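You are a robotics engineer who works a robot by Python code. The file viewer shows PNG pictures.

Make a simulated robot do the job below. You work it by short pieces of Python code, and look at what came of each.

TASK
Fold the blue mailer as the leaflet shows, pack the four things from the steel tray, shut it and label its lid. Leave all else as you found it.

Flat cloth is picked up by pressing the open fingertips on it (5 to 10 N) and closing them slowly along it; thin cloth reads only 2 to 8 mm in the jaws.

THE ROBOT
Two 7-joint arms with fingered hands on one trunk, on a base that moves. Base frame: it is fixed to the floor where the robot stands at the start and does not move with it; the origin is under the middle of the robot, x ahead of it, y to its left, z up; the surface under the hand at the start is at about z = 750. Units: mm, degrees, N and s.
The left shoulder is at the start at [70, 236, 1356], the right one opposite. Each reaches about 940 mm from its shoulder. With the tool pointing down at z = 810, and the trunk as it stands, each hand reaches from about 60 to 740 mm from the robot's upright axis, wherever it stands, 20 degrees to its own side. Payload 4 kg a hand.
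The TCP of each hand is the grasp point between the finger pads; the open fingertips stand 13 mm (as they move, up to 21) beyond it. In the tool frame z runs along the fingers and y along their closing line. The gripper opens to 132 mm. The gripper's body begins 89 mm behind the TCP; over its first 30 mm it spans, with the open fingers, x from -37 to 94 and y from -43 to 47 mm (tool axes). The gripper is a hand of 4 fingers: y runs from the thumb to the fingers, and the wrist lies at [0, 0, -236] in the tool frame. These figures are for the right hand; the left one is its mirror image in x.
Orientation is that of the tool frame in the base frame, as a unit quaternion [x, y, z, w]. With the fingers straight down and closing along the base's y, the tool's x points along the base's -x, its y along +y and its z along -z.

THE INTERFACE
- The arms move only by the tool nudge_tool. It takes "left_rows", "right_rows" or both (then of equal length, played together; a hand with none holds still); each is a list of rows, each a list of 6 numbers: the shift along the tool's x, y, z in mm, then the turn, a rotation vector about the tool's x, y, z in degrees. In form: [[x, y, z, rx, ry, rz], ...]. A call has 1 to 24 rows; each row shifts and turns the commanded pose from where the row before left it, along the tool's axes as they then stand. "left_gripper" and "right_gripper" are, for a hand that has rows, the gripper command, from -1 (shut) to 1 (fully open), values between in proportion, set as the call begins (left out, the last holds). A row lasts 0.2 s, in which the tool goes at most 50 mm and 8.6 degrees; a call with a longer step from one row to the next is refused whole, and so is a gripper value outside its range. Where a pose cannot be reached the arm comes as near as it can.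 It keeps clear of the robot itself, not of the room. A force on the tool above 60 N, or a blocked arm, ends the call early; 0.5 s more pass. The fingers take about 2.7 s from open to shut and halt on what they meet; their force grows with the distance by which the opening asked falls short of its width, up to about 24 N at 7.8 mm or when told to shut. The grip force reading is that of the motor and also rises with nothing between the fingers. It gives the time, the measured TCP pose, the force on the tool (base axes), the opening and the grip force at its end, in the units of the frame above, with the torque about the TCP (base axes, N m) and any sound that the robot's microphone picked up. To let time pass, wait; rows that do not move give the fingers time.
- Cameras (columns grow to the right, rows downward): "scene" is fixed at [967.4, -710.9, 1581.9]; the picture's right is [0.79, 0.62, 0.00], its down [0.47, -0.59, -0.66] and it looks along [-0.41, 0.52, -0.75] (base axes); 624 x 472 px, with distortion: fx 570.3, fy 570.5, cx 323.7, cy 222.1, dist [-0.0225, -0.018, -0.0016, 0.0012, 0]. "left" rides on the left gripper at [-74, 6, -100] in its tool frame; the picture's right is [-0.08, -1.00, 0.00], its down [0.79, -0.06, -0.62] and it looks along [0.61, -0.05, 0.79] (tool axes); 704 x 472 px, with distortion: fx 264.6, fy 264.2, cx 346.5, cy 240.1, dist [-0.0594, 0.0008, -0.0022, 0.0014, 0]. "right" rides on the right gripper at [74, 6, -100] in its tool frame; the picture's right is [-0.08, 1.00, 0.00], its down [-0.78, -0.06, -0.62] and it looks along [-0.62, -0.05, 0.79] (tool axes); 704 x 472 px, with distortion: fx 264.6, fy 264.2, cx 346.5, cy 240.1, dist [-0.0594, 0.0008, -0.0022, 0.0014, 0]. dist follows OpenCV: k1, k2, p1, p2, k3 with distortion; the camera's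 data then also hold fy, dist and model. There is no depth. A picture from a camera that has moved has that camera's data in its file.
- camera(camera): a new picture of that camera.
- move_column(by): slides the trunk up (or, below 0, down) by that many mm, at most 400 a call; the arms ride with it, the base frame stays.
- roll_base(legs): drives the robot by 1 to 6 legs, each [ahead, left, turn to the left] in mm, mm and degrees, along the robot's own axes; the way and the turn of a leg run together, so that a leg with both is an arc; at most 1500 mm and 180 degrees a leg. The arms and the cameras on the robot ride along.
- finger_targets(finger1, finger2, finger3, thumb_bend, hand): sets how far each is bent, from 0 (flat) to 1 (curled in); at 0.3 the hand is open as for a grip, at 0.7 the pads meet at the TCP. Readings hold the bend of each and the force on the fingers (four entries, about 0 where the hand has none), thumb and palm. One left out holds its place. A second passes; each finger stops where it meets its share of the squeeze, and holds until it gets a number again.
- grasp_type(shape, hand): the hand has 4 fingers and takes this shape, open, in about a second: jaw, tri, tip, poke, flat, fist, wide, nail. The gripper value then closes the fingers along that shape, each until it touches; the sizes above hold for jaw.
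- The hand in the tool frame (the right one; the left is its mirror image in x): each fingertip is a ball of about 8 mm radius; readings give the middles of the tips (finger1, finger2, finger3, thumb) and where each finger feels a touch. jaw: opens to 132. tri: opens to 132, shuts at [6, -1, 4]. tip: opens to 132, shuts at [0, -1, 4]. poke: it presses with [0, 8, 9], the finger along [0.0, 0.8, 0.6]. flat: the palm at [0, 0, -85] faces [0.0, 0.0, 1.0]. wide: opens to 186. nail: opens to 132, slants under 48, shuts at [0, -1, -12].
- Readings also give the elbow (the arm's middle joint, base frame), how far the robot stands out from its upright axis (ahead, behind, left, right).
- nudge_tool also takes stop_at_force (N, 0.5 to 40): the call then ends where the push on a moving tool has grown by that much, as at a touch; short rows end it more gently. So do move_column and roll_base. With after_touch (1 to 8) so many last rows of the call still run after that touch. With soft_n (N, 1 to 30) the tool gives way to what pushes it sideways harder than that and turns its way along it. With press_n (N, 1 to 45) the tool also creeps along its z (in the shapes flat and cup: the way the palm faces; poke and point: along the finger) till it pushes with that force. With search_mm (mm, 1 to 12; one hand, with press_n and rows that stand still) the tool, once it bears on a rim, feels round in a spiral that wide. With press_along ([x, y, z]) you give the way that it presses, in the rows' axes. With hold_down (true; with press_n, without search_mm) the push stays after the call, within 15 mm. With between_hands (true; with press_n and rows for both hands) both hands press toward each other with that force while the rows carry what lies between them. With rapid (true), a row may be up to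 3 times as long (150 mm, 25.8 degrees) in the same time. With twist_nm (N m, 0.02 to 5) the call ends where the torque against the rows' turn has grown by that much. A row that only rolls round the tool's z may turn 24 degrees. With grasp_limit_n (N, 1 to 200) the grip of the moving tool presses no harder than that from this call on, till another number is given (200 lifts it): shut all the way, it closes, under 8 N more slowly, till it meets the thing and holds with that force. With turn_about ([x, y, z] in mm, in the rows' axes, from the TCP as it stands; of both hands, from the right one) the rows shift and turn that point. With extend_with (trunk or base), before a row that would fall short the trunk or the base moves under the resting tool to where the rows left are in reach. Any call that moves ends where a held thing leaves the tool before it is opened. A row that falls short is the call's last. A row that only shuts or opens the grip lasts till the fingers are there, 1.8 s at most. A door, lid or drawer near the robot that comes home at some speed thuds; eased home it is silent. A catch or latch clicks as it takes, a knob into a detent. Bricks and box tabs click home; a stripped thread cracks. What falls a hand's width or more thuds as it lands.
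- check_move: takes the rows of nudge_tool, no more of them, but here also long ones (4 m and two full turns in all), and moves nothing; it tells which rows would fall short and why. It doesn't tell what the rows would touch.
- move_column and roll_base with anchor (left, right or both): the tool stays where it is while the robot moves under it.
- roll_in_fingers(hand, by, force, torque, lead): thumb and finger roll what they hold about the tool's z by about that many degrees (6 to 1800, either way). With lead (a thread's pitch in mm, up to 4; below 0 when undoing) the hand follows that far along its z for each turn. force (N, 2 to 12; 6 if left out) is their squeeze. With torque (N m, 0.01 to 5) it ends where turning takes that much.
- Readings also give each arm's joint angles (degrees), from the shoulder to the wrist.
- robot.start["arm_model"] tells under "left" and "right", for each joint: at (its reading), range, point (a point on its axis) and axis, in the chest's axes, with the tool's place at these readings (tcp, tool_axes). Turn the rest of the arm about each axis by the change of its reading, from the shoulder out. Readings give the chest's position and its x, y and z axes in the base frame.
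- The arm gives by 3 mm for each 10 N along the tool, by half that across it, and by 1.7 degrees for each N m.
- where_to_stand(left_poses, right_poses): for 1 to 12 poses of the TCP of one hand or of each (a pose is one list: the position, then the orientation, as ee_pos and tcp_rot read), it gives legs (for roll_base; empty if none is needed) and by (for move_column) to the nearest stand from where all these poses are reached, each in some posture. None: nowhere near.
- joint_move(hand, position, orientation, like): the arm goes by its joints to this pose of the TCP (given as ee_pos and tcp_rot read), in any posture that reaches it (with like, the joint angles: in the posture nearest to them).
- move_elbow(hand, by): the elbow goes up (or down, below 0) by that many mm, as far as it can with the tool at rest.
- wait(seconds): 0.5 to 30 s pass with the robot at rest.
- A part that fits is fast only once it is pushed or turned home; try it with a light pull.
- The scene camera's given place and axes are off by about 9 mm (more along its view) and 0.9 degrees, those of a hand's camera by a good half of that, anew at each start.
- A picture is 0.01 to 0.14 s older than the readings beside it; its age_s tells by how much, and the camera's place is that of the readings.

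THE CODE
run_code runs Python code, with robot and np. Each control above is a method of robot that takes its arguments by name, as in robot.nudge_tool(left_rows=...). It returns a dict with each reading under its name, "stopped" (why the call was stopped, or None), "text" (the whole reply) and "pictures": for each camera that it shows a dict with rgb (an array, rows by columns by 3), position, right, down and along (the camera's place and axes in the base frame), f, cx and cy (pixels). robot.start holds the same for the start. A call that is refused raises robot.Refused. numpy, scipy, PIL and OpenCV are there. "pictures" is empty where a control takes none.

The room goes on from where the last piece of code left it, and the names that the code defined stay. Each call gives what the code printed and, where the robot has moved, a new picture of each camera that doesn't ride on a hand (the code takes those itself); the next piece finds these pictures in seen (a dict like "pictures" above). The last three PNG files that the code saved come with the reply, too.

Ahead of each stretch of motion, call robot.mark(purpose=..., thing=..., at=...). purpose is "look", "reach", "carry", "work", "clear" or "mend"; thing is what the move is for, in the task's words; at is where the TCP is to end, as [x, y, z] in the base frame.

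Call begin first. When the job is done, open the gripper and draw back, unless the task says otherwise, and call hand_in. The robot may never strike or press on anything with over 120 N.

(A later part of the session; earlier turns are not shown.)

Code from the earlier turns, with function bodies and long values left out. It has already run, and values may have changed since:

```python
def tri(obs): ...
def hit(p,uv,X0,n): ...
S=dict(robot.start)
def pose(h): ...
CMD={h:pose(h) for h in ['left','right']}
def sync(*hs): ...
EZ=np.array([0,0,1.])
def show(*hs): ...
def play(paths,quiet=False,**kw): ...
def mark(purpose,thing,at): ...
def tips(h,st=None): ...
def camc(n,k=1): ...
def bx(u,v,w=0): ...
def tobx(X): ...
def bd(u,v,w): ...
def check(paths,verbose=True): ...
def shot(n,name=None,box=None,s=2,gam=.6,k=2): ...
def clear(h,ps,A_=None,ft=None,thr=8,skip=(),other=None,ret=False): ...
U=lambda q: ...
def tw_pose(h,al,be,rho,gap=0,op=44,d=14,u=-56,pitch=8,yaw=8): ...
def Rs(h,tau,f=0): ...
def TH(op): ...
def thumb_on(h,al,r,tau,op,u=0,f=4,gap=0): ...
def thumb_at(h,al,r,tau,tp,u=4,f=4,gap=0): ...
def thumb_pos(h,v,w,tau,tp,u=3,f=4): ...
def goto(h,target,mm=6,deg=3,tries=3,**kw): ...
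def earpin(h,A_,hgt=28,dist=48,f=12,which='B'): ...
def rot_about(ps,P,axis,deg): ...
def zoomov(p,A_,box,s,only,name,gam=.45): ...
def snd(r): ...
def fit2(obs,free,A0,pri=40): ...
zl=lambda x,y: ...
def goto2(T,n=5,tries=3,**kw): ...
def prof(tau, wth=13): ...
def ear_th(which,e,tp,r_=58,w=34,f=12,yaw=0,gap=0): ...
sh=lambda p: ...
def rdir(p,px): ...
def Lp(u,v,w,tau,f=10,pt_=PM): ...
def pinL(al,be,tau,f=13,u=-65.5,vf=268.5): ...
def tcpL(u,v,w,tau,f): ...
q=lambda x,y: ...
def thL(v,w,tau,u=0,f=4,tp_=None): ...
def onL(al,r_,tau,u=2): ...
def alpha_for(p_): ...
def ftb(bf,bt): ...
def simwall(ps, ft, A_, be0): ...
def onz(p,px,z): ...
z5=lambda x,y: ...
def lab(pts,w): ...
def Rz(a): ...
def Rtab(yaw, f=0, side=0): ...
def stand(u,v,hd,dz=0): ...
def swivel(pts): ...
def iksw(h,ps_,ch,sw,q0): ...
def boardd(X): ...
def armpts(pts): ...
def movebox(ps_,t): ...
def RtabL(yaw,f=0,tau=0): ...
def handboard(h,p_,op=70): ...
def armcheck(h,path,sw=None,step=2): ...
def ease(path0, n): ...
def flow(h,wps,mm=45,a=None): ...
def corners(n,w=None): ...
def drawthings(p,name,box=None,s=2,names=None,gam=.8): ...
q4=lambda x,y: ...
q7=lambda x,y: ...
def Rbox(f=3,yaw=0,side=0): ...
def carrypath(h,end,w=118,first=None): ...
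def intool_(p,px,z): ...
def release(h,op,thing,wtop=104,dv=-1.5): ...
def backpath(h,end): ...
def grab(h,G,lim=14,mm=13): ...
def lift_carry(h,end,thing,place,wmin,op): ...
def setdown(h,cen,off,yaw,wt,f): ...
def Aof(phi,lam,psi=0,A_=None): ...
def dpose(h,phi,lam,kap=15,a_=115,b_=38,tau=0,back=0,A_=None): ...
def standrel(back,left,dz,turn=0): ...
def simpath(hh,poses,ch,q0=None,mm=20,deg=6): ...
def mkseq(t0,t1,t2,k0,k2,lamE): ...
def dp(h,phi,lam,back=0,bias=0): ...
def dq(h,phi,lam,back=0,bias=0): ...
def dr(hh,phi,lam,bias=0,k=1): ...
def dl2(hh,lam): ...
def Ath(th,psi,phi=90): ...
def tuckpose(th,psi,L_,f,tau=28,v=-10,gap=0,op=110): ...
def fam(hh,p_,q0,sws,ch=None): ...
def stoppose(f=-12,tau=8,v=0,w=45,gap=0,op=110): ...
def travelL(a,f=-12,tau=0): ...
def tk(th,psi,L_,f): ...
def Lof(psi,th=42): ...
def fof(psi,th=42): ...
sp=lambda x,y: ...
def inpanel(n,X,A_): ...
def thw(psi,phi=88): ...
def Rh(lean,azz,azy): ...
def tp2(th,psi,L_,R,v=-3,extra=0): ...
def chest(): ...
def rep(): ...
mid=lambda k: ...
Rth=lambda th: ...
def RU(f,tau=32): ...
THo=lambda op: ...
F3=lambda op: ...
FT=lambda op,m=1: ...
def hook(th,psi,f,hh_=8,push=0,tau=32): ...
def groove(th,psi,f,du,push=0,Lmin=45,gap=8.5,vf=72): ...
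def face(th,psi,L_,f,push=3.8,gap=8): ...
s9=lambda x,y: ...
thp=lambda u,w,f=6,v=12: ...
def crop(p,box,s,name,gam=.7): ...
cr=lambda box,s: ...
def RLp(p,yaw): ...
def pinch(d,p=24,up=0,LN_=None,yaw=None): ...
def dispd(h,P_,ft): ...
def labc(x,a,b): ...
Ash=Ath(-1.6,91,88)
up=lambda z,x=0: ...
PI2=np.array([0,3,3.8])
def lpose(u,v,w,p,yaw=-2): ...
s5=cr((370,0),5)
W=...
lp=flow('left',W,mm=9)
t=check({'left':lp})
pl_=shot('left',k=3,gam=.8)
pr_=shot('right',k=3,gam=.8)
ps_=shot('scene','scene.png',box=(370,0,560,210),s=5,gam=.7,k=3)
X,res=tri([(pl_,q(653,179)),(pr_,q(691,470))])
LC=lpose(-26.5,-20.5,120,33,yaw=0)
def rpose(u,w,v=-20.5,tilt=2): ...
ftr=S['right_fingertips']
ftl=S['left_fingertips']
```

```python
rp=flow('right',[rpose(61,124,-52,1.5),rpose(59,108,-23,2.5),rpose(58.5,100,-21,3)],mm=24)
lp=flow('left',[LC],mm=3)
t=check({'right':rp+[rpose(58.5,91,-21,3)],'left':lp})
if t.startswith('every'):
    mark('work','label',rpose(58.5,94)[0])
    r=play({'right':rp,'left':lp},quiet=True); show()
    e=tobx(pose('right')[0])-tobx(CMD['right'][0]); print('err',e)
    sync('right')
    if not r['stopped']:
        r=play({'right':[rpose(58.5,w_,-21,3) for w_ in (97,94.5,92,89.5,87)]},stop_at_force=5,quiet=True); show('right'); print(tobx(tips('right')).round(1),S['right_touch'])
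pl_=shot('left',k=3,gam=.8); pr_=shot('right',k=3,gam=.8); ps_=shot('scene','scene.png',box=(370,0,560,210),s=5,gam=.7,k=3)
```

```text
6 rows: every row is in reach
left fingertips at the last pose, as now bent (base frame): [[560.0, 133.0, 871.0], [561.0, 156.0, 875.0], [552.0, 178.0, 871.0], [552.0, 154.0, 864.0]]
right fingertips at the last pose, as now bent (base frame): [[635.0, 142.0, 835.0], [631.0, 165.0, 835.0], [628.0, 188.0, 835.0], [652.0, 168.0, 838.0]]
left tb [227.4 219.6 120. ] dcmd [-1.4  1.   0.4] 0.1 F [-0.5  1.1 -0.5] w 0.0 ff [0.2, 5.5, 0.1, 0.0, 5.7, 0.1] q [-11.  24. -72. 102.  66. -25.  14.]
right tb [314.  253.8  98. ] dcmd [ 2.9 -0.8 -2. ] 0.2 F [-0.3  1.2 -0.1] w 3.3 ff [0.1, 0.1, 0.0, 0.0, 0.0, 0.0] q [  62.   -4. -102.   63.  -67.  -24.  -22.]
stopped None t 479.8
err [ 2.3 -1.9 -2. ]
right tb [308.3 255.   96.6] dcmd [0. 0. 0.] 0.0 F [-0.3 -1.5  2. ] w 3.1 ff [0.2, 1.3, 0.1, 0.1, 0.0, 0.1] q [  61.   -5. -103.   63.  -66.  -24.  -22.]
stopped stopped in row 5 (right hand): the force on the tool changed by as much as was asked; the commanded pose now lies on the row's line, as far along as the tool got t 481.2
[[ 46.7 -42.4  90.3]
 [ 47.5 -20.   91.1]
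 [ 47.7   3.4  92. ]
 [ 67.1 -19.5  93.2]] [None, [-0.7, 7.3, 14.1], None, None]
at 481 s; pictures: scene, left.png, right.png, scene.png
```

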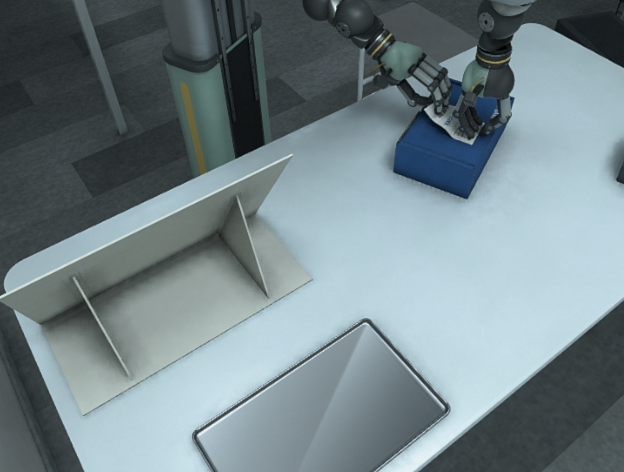

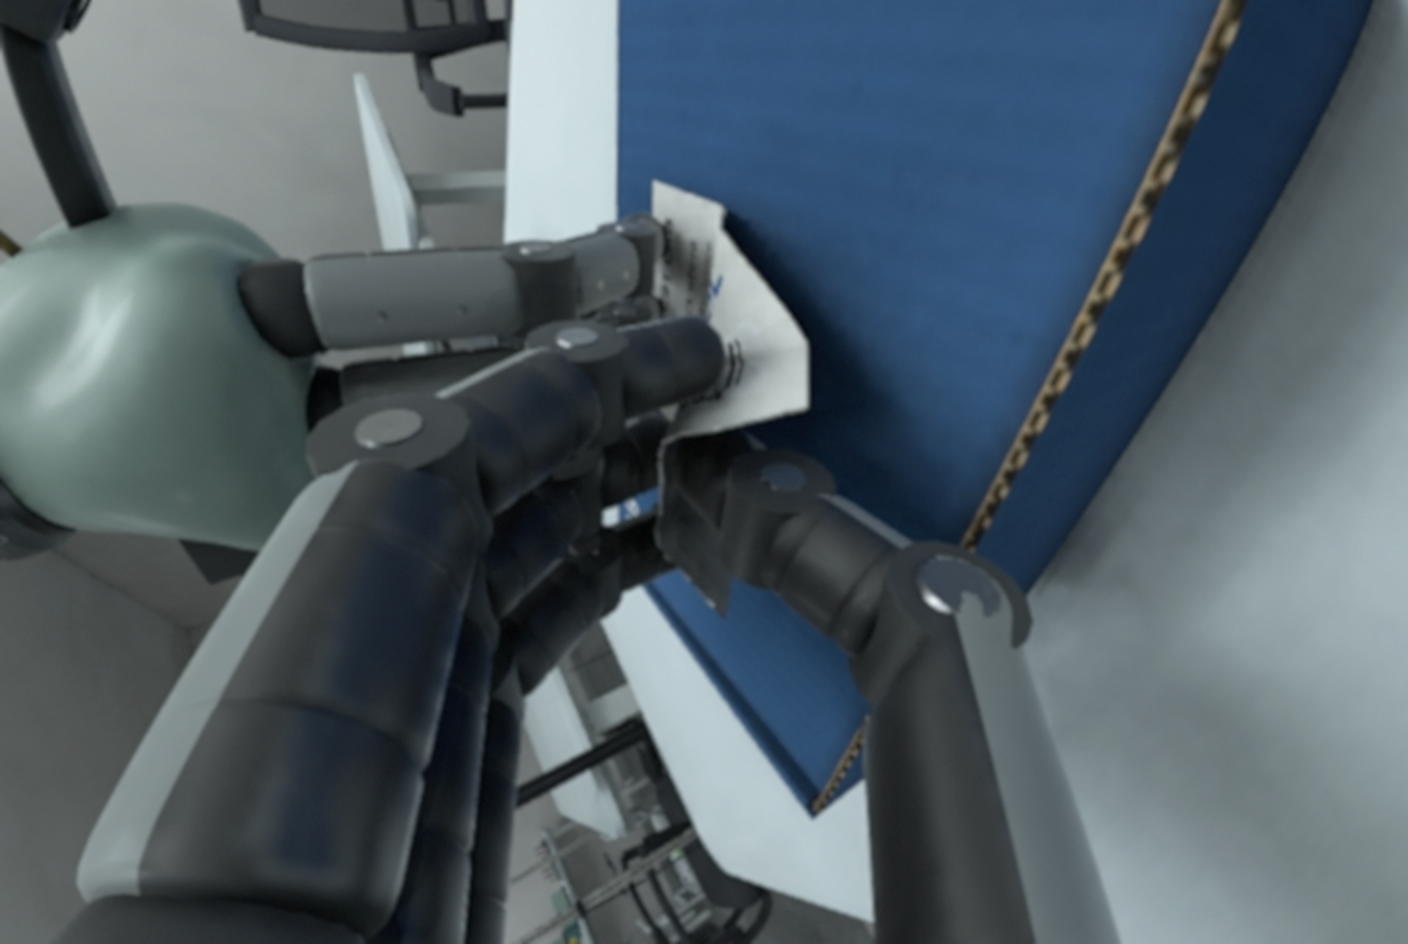

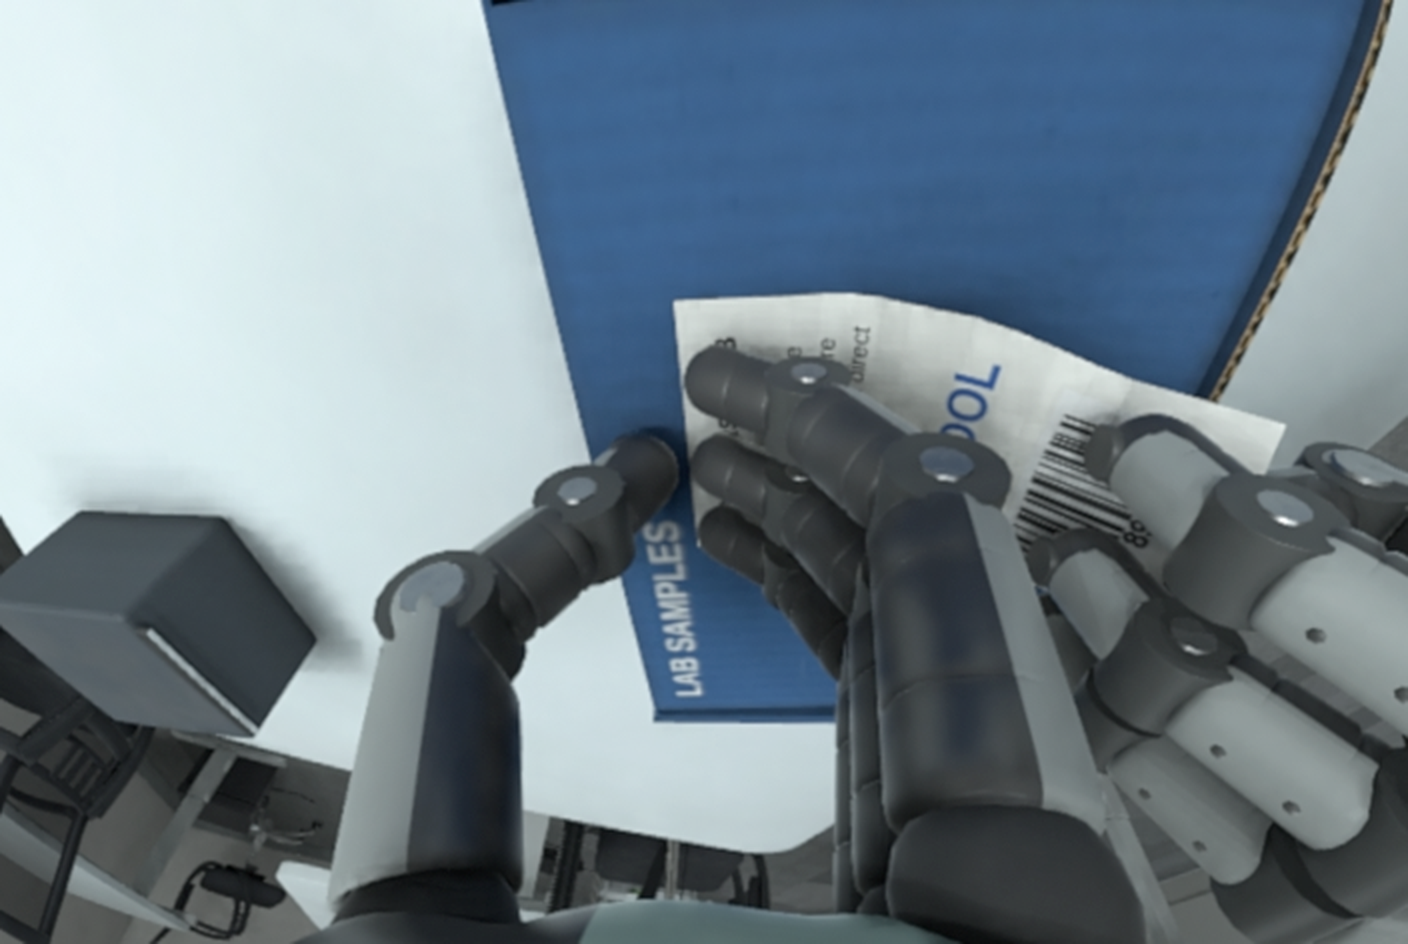

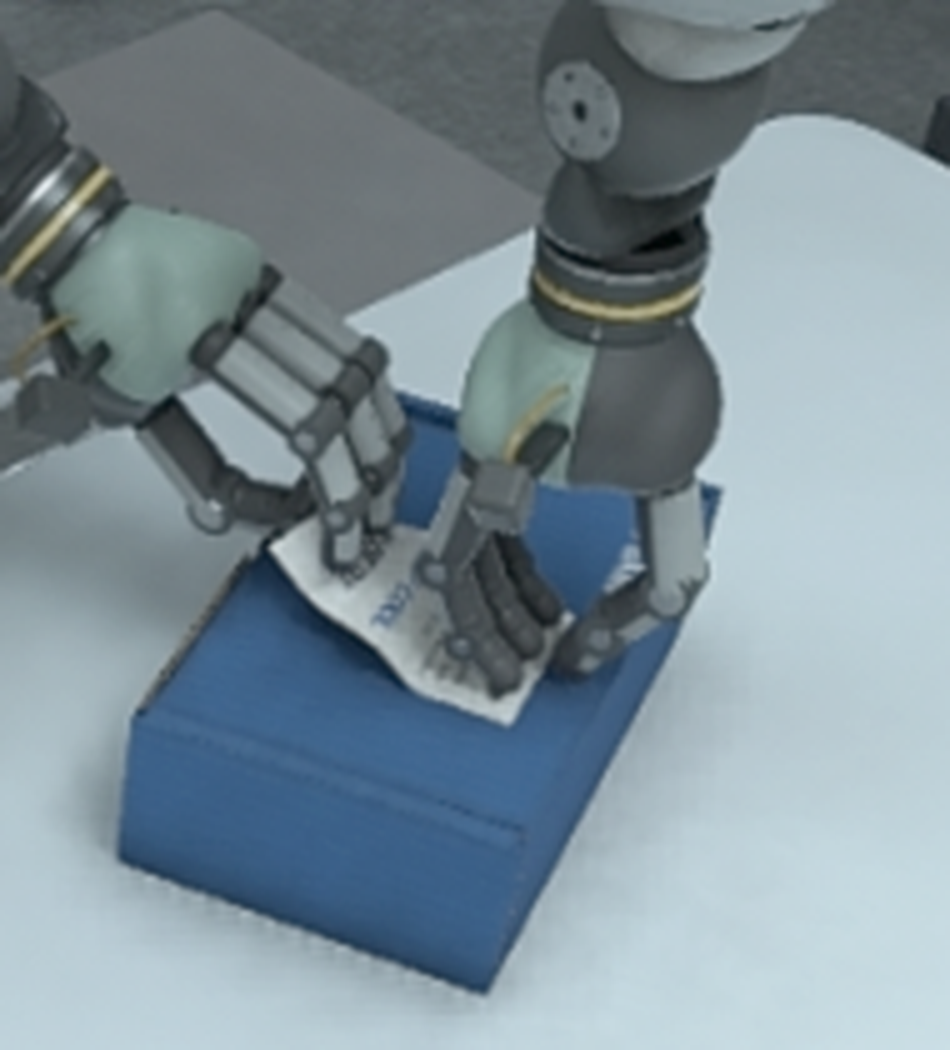

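```python
W=[lpose(-26.5,-20.5,122,33,0),lpose(-27,-20.5,124,33,0),lpose(-33,-20.5,123,33,0),lpose(-45,-20.5,120,33,0),lpose(-60,-20.5,118,33,0),lpose(-72,-20,119,33,0),lpose(-80,-19,122,33,0)]
for P_ in W: print(clear('left',P_,Ash,ft=FT(14,-1),thr=25,skip=('dL','eBL','iL','sL','base','dR','B','oL','eFL')))
t=check({'left':W})
if t.startswith('every'):
    mark('clear','label',W[-1][0])
    r=play({'left':W},left_gripper=14/66-1,quiet=True); show()
pl_=shot('left',k=2,gam=.8); pr_=shot('right',k=3,gam=.8); ps_=shot('scene','scene.png',box=(370,0,560,210),s=5,gam=.7,k=3)
```

```text
F:thM+12 lid:thD+13 tuck:thM+14
F:thM+14 lid:thD+15 tuck:thM+16
F:thM+13 lid:thD+14 tuck:thM+15
F:thD+10 lid:thD+12 tuck:thD+12
F:thD+11 lid:thD+13 tuck:thD+13
F:thtip+14 lid:thtip+17 tuck:thtip+17
F:thtip+20 lid:thtip+23 tuck:thtip+23
7 rows: every row is in reach
left fingertips at the last pose, as now bent (base frame): [[507.0, 125.0, 872.0], [507.0, 149.0, 875.0], [499.0, 171.0, 872.0], [499.0, 147.0, 865.0]]
left tb [178.8 200.6 122.9] dcmd [-0.6  2.5  1.3] 0.1 F [0.3 0.5 0. ] w 16.6 ff [0.0, 0.0, 0.0, 0.0, 1.0, 0.0] q [-17.  25. -74. 104.  70. -20.  12.]
right tb [309.5 254.4  94.2] dcmd [ 1.2 -0.5 -2.4] 0.1 F [ 0.1  0.2 -0.3] w 2.9 ff [0.1, 0.0, 0.0, 0.0, 0.0, 0.0] q [  62.   -5. -103.   63.  -66.  -24.  -23.]
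stopped None t 483.2
at 484 s; pictures: scene, left.png, right.png, scene.png
```

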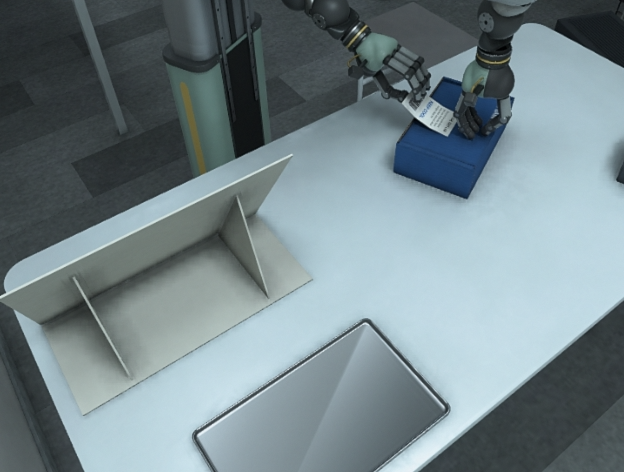

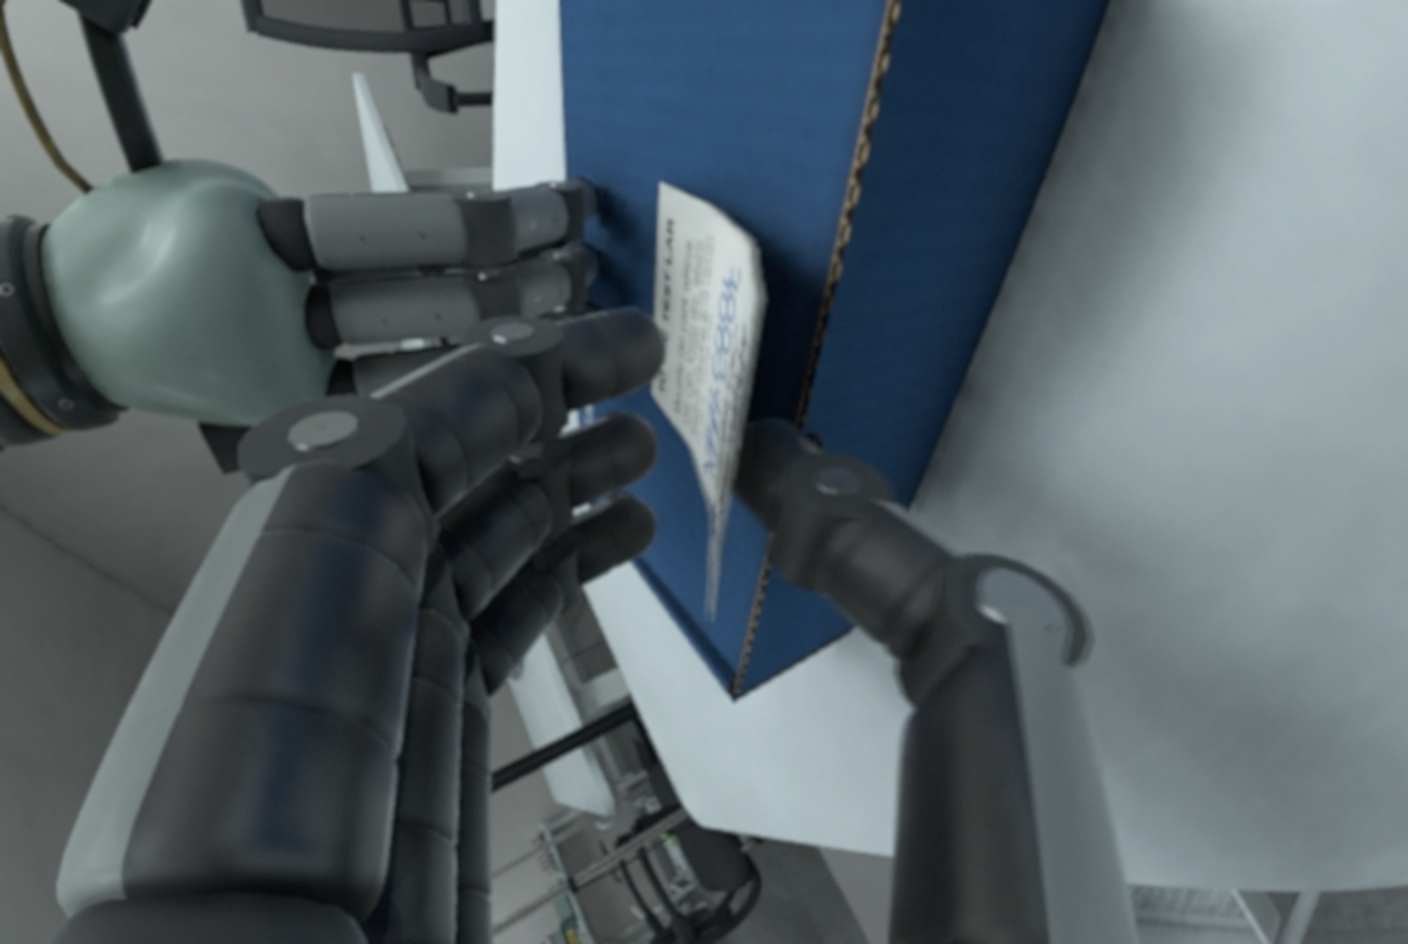

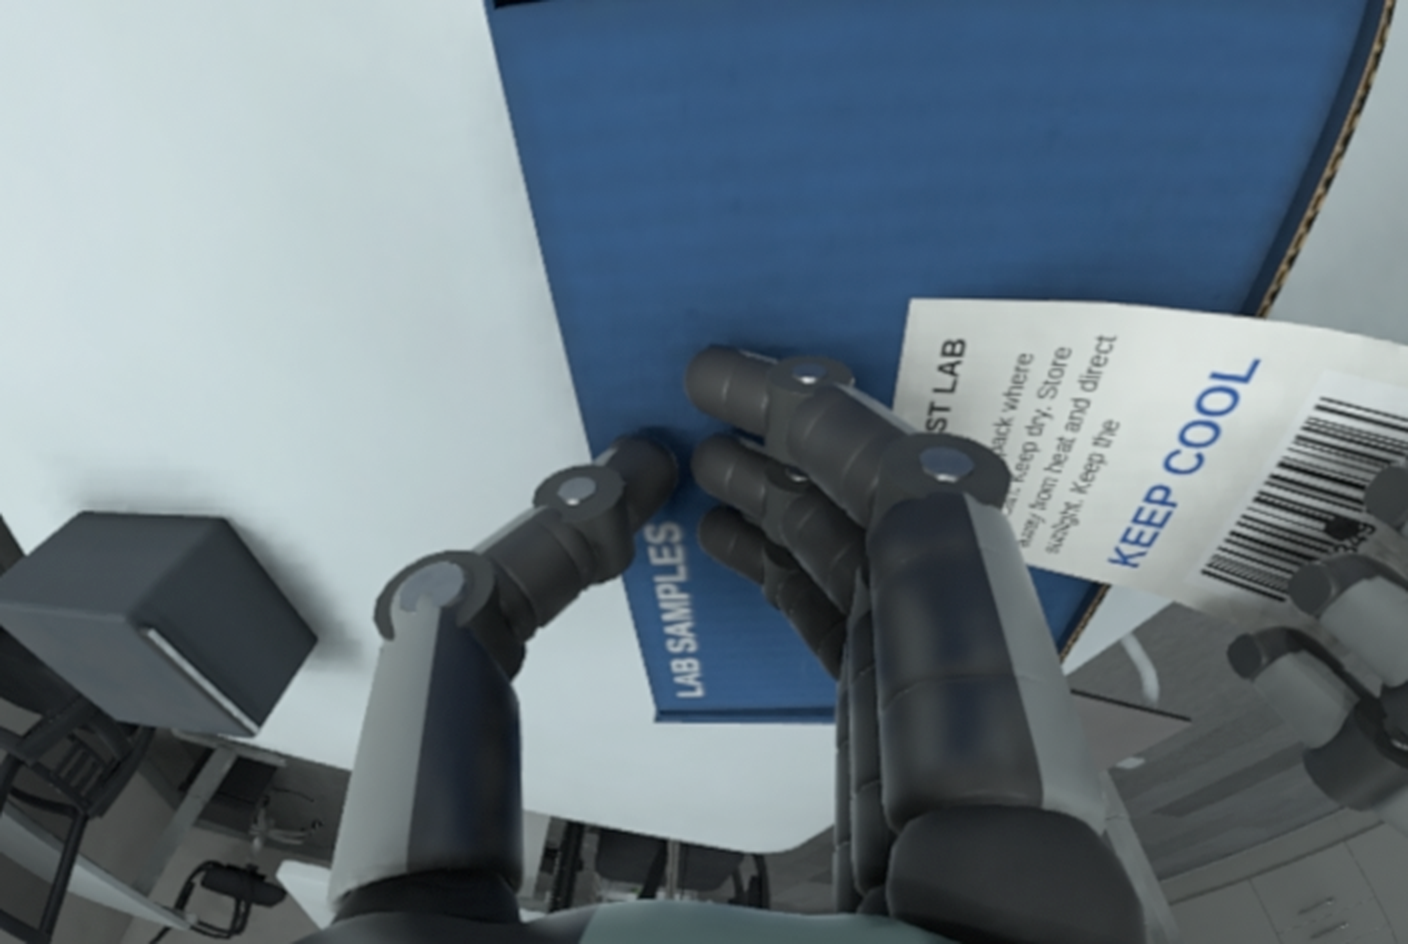

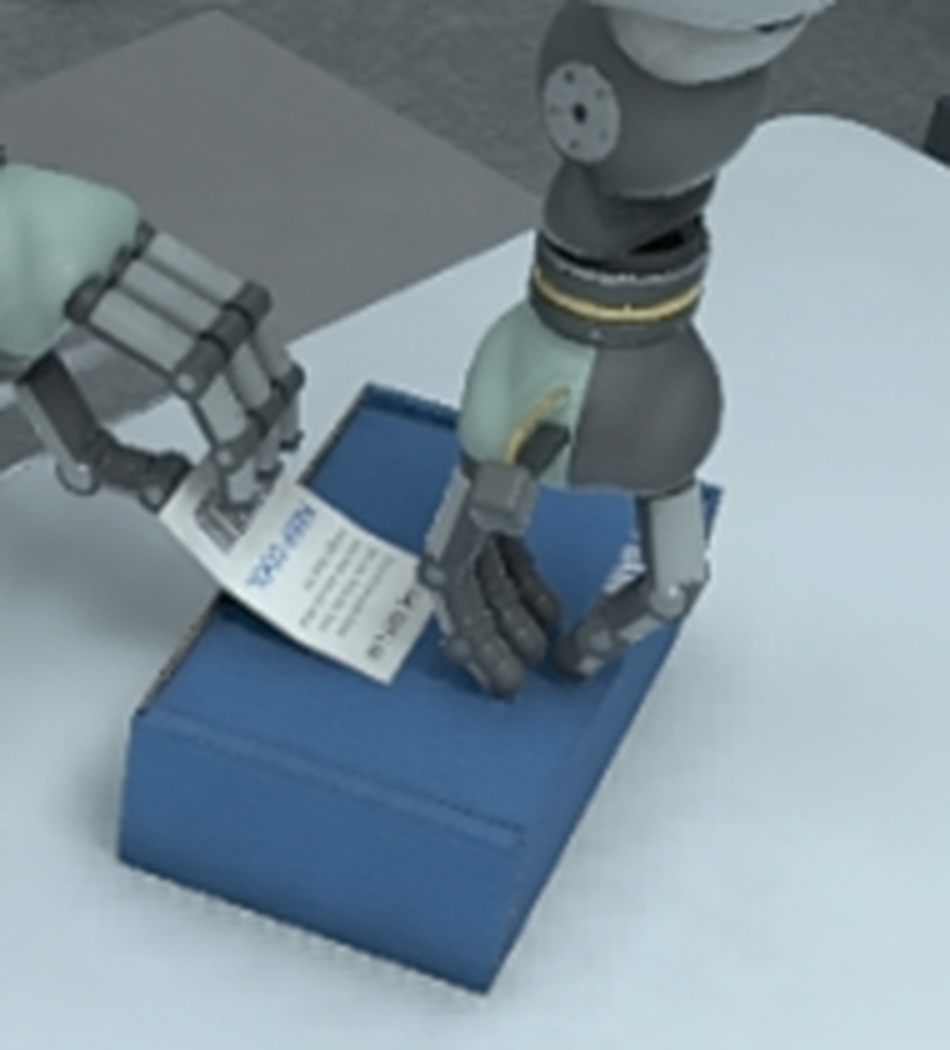

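```python
print(r['text'][:1500])
pl_=camc('left',3); pr_=camc('right',3); ps_=camc('scene',3)
crop(pl_,(280,70,460,330),4,'a.png',.7); crop(pr_,(430,130,704,360),5,'b.png',.9); crop(ps_,(385,70,475,150),12,'c.png',.8)
print(S['left_touch'],S['left_fingertips'],S['left_finger forces'])
```

```text
clock: 483.2
left_ee_pos: [499.4, 147.7, 872.9]
left_tcp_rot: [0.568, 0.671, 0.364, 0.309]
left_contact_force: [0.4, 0.4, 0.0]
left_wrist_torque: [0.03, 0.0, 0.02]
left_grip_width: 16.6
left_grasp_force: 0.1
left_shape: jaw
left_bend: [0.66, 0.66, 0.66, 0.64]
left_finger forces: [0.0, 0.0, 0.0, 0.0, 1.0, 0.0]
left_fingertips: [[-22.6, 14.1, 5.5], [-0.1, 14.3, 5.1], [22.4, 14.3, 4.7], [0.6, -19.6, 3.4]]
left_touch: [-, -, -, [0.0, -10.1, 5.1]]
left_joint angles: [-16.6, 25.1, -74.2, 103.7, 70.2, -19.5, 12.3]
left_elbow: [127.2, 350.9, 1121.4]
right_ee_pos: [639.4, 167.2, 844.2]
right_tcp_rot: [0.764, -0.644, 0.017, -0.021]
right_contact_force: [0.2, 0.2, -0.3]
right_wrist_torque: [0.0, -0.02, 0.02]
right_grip_width: 2.9
right_grasp_force: 0.0
right_shape: jaw
right_bend: [0.69, 0.69, 0.69, 0.69]
right_finger forces: [0.1, 0.0, 0.0, 0.0, 0.0, 0.0]
right_fingertips: [[22.8, 9.8, 5.8], [0.0, 9.8, 5.8], [-23.0, 8.6, 4.1], [-0.1, -10.8, 4.0]]
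right_joint angles: [61.5, -4.9, -102.7, 62.9, -66.4, -23.7, -22.6]
right_elbow: [604.1, -97.2, 1266.2]
left joints allow a turn about the tool's z of: [190.0, -180.0]
trunk travel left (down, up): [-916.0, 24.0]
robot x, y, heading: [212.2, 7.3, 10.5]
stands out: [528.0, 288.0, 426.0, 297.0]
chest position: [213.3, 5.4, 1435.2]
chest axes: [[0.9829, 0.1839, -0.002], [-0.1839, 0.9829, -0.0008], [0.0019, 0.0011, 1.0]]
stops so far: 3, the hardest at 62 N
[None, None, None, [0.0, -10.1, 5.1]] [[-22.6, 14.1, 5.5], [-0.1, 14.3, 5.1], [22.4, 14.3, 4.7], [0.6, -19.6, 3.4]] [0.0, 0.0, 0.0, 0.0, 1.0, 0.0]
at 484 s; pictures: a.png, b.png, c.png
```

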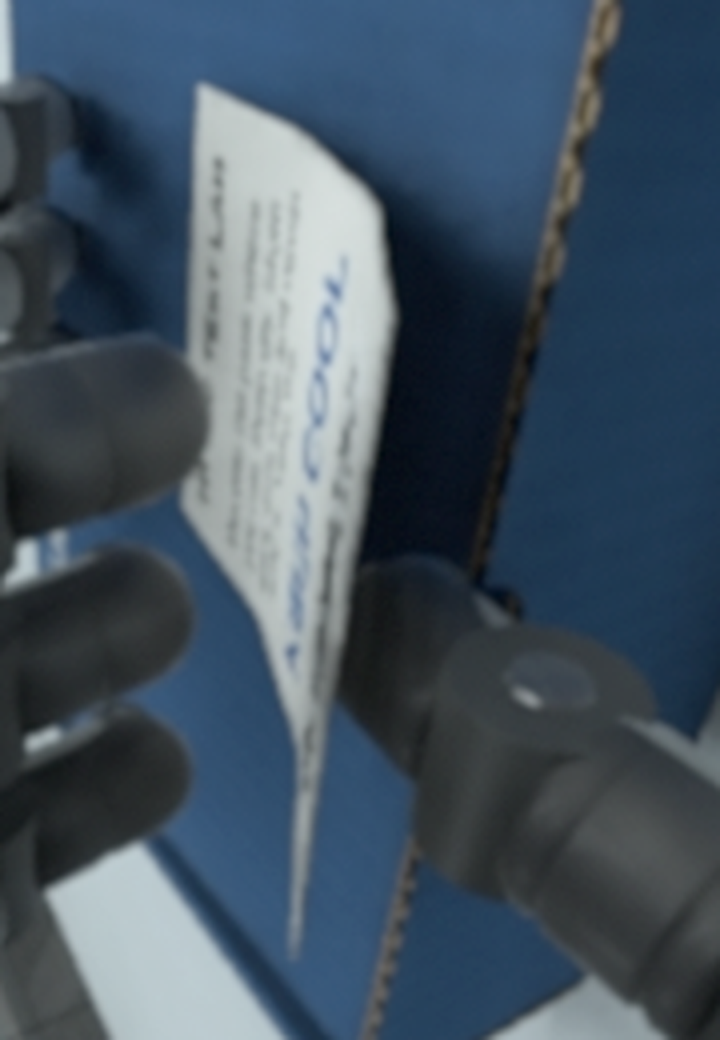

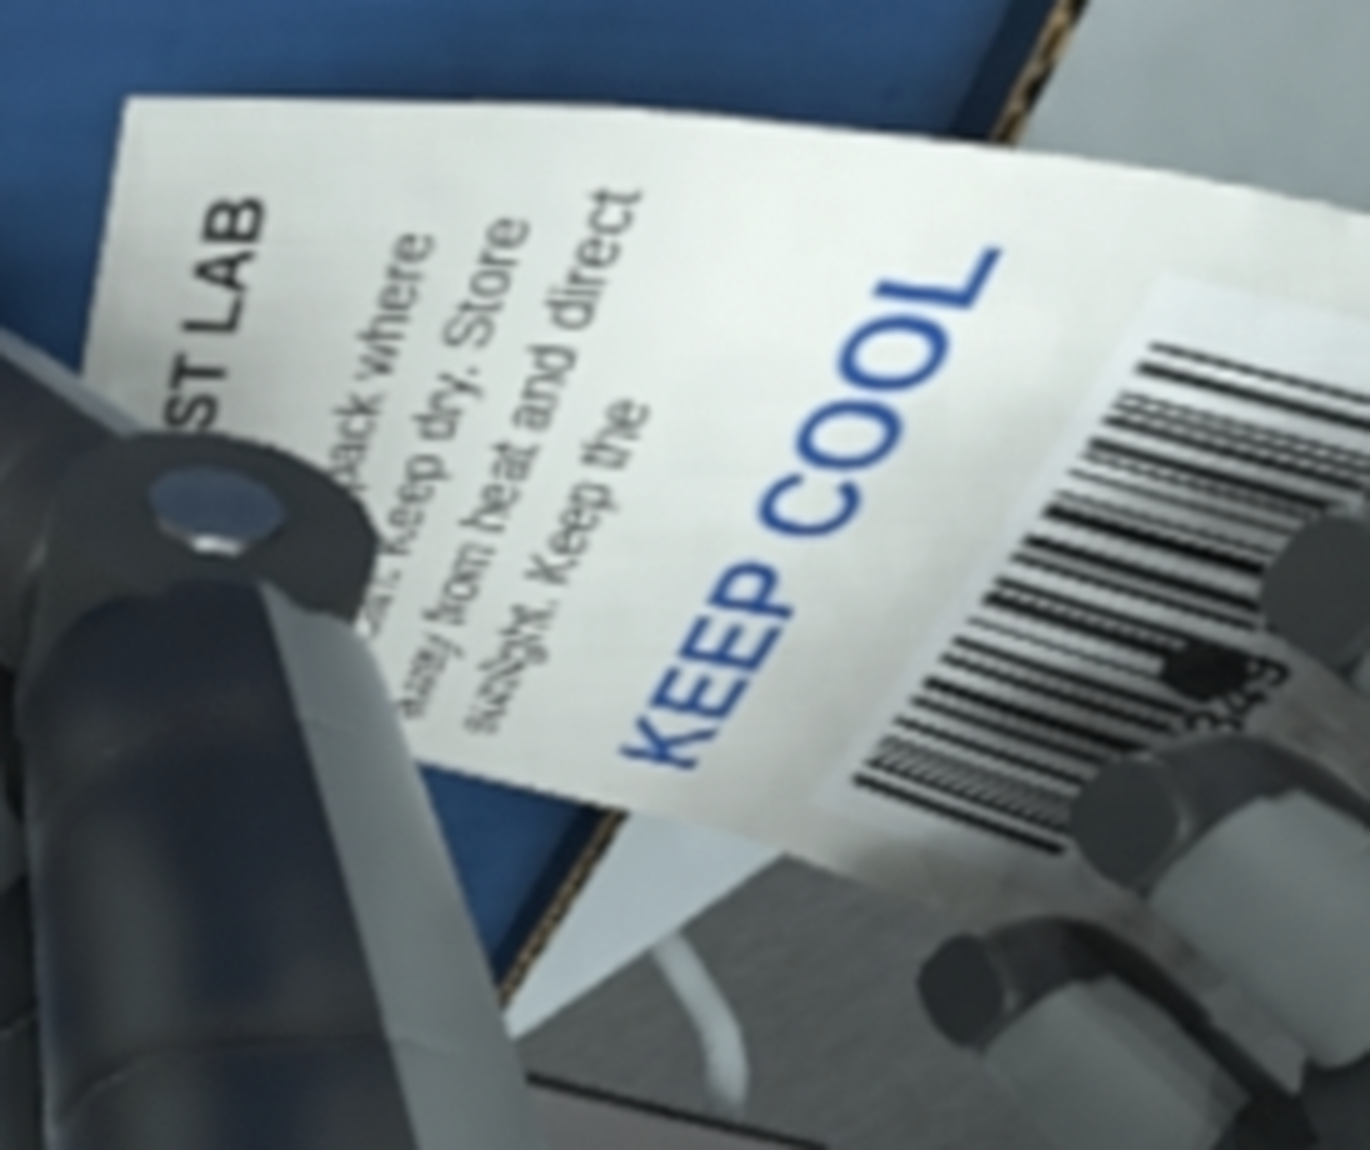

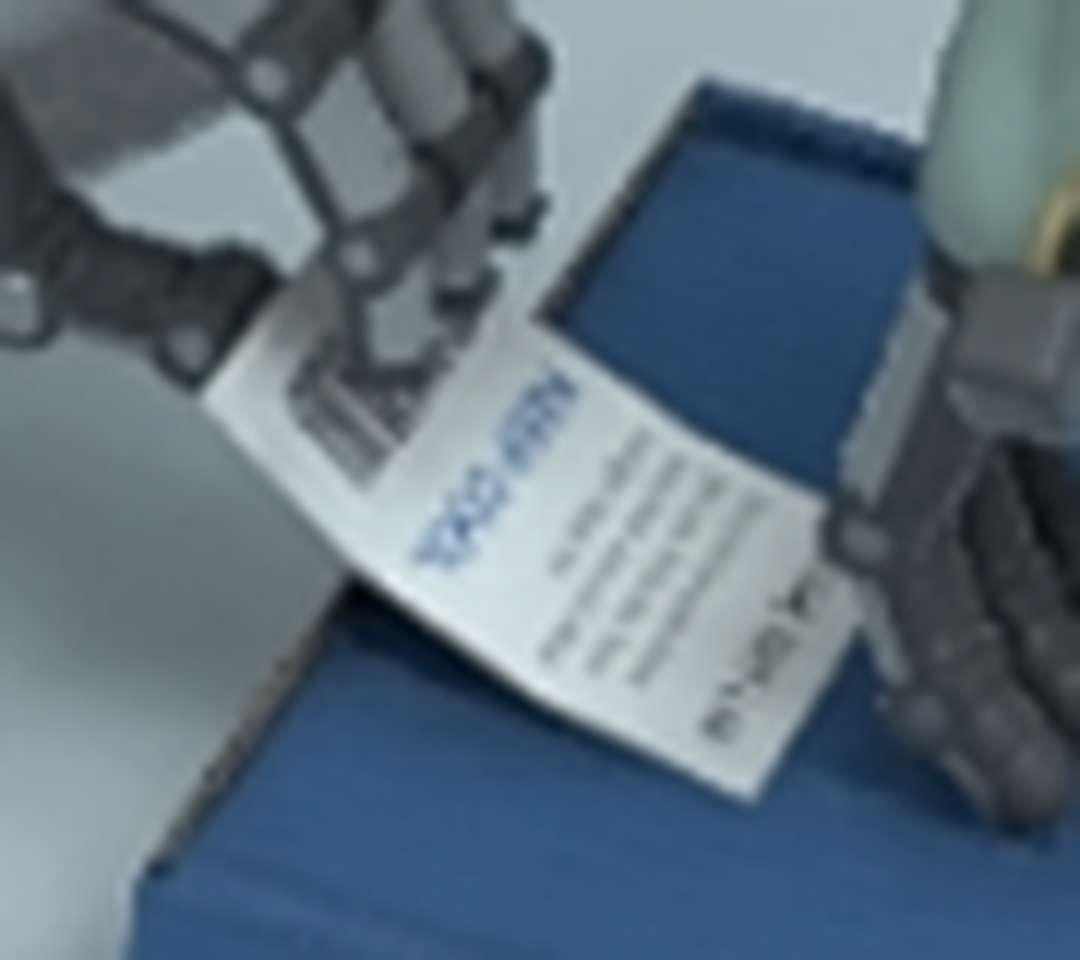

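```python
b5=cr((430,130),5); a4=cr((280,70),4); c12=cr((385,70),12)
HR=lambda p,px,wv:tobx(hit(p,px,bx(0,0,wv),EZ)).round(1)
X,res=tri([(pl_,a4(199,80)),(pr_,b5(127,96))]); print('farR',tobx(X),res)
for wv in (79,80.5): print(wv,'R farR',HR(pr_,b5(127,96),wv),'far edge',HR(pr_,b5(84,370),wv),'| L farR',HR(pl_,a4(199,80),wv),'farL',HR(pl_,a4(181,512),wv))
print('lid: hinge',HR(pr_,q(492,8),81.5),HR(pr_,q(657,708),81.5),'box corner',HR(pr_,q(654,721),81),'front wall',HR(pr_,q(1388,8),78.5),HR(pr_,q(1068,655),78.5))
X,res=tri([(pl_,a4(398,318)),(ps_,c12(200,400))]); print('nearR',tobx(X),res)
X,res=tri([(pl_,a4(295,962)),(ps_,c12(405,165))]); print('nearL?',tobx(X),res)
print(tobx(tips('left')).round(1))
```

```text
farR [  4.6 -57.5  78.2] [0.9 0.9]
79 R farR [  4.9 -58.8  79. ] far edge [  4.5 -31.7  79. ] | L farR [  3.7 -56.8  79. ] farL [ 3.7 21.2 79. ]
80.5 R farR [  5.4 -59.4  80.5] far edge [  4.9 -32.6  80.5] | L farR [  1.1 -57.2  80.5] farL [ 1.1 19.5 80.5]
lid: hinge [  80.7 -113.1   81.5] [ 79.2 110.2  81.5] box corner [ 82.1 122.9  81. ] front wall [ -73.8 -111.1   78.5] [-77.8  77.2  78.5]
nearR [-99.2 -56.2 120.9] [1.1 1.1]
nearL? [-96.7  26.2 117.9] [0.2 0.2]
[[-72.1 -39.1 131.8]
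 [-72.2 -16.6 132.1]
 [-72.5   5.9 132.3]
 [-92.1 -15.9 104.6]]
at 484 s; pictures: none, as the robot has not moved
```

```python
L0=CMD['left']; lf=lambda d:(L0[0]+bd(d,0,d*.028),L0[1])
mark('mend','label',lf(53.3)[0])
r=play({'right':[rpose(59,103,-21,3),rpose(59,111,-21,3),rpose(59,113,-21,3)],'left':[lf(3),lf(9),lf(15)]},quiet=True); show()
def labpts(p,box):
    g=p['rgb'][box[1]:box[3],box[0]:box[2]].astype(int); return (g[...,0]>0.75*g[...,2])&(g[...,0]>90)
pl2=camc('left',1); pr2=camc('right',1)
crop(pl2,(280,70,460,330),4,'a.png',.7); crop(pr2,(330,110,704,360),3,'b.png',.9)
```

```text
left tb [191.5 206.1 122.8] dcmd [-1.5  1.9  0.8] 0.2 F [-0.   0.2 -0.2] w 12.2 ff [0.0, 0.0, 0.0, 0.0, 1.0, 0.0] q [-15.  25. -73. 104.  69. -21.  12.]
right tb [312.3 254.8 110.6] dcmd [ 0.8 -0.1 -2.4] 0.2 F [-0.9  0.4 -0.3] w 2.9 ff [0.0, 0.1, 0.1, 0.1, 0.0, 0.0] q [  63.   -4. -101.   65.  -69.  -23.  -21.]
stopped None t 484.7
at 485 s; pictures: scene, a.png, b.png
```

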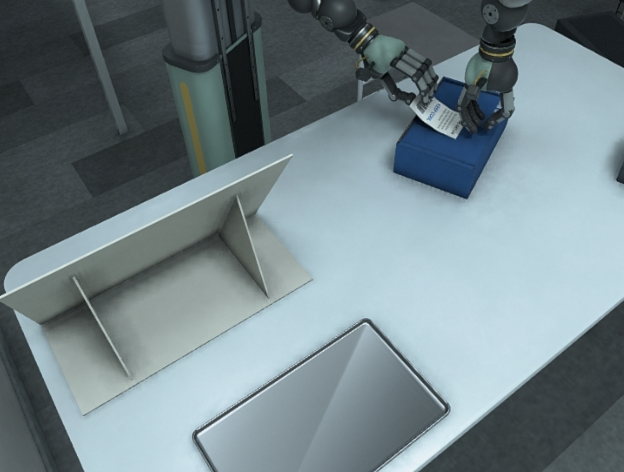

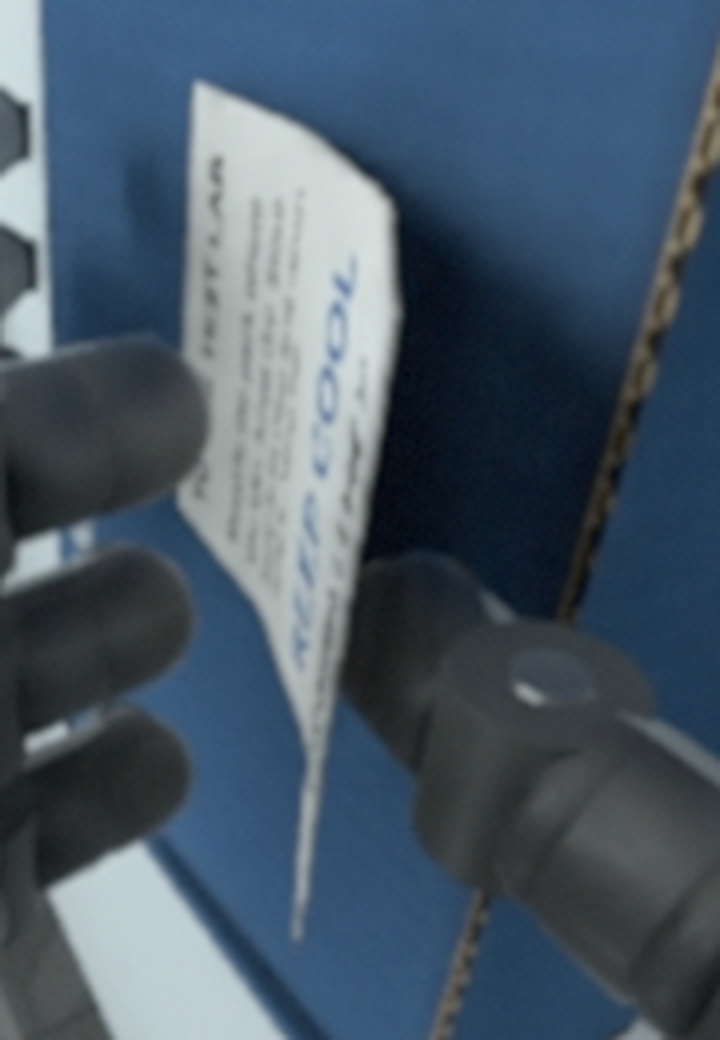

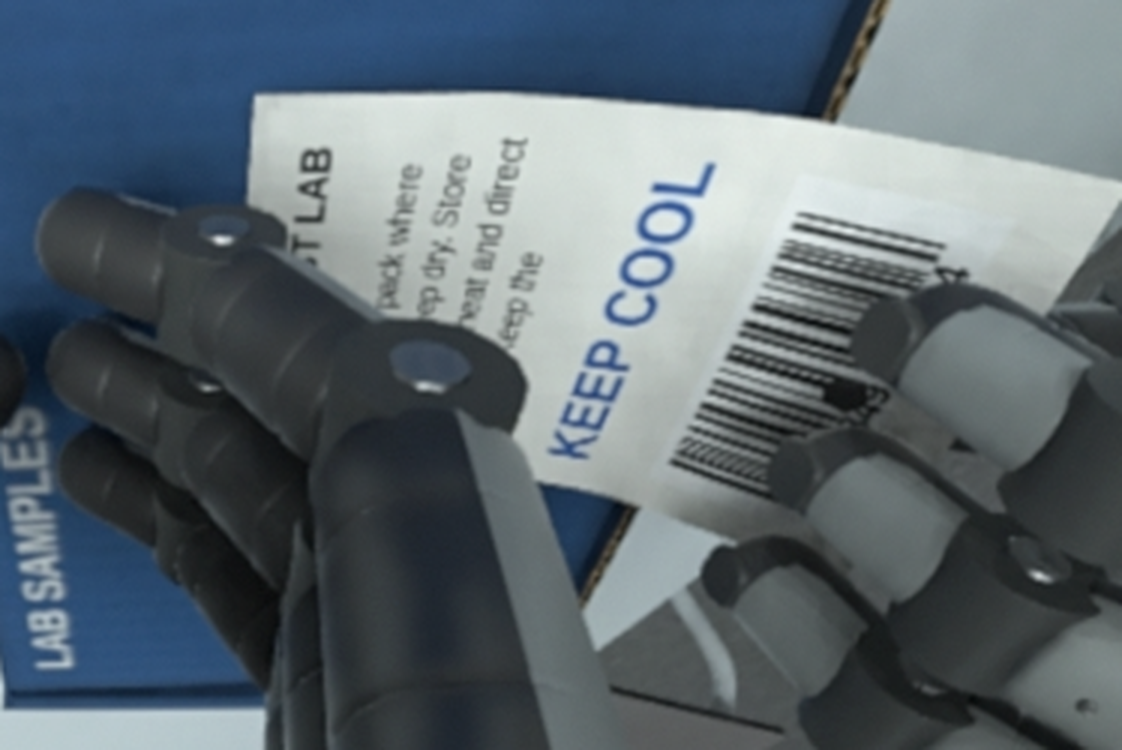

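```python
r=play({'left':flow('left',[lf(54.3)],mm=10)},quiet=True); show('left')
pl2=camc('left',2); pr2=camc('right',2)
crop(pl2,(280,70,460,330),4,'a.png',.7); crop(pr2,(230,0,704,380),3,'b.png',.9)
```

```text
left tb [228.  220.2 122.4] dcmd [-1.  -0.  -0.7] 0.0 F [ 0.3  0.4 -0.1] w 14.5 ff [0.0, 0.0, 0.1, 0.0, 1.0, 0.0] q [-11.  24. -72. 102.  66. -25.  14.]
stopped None t 486.4
at 486 s; pictures: scene, a.png, b.png
```

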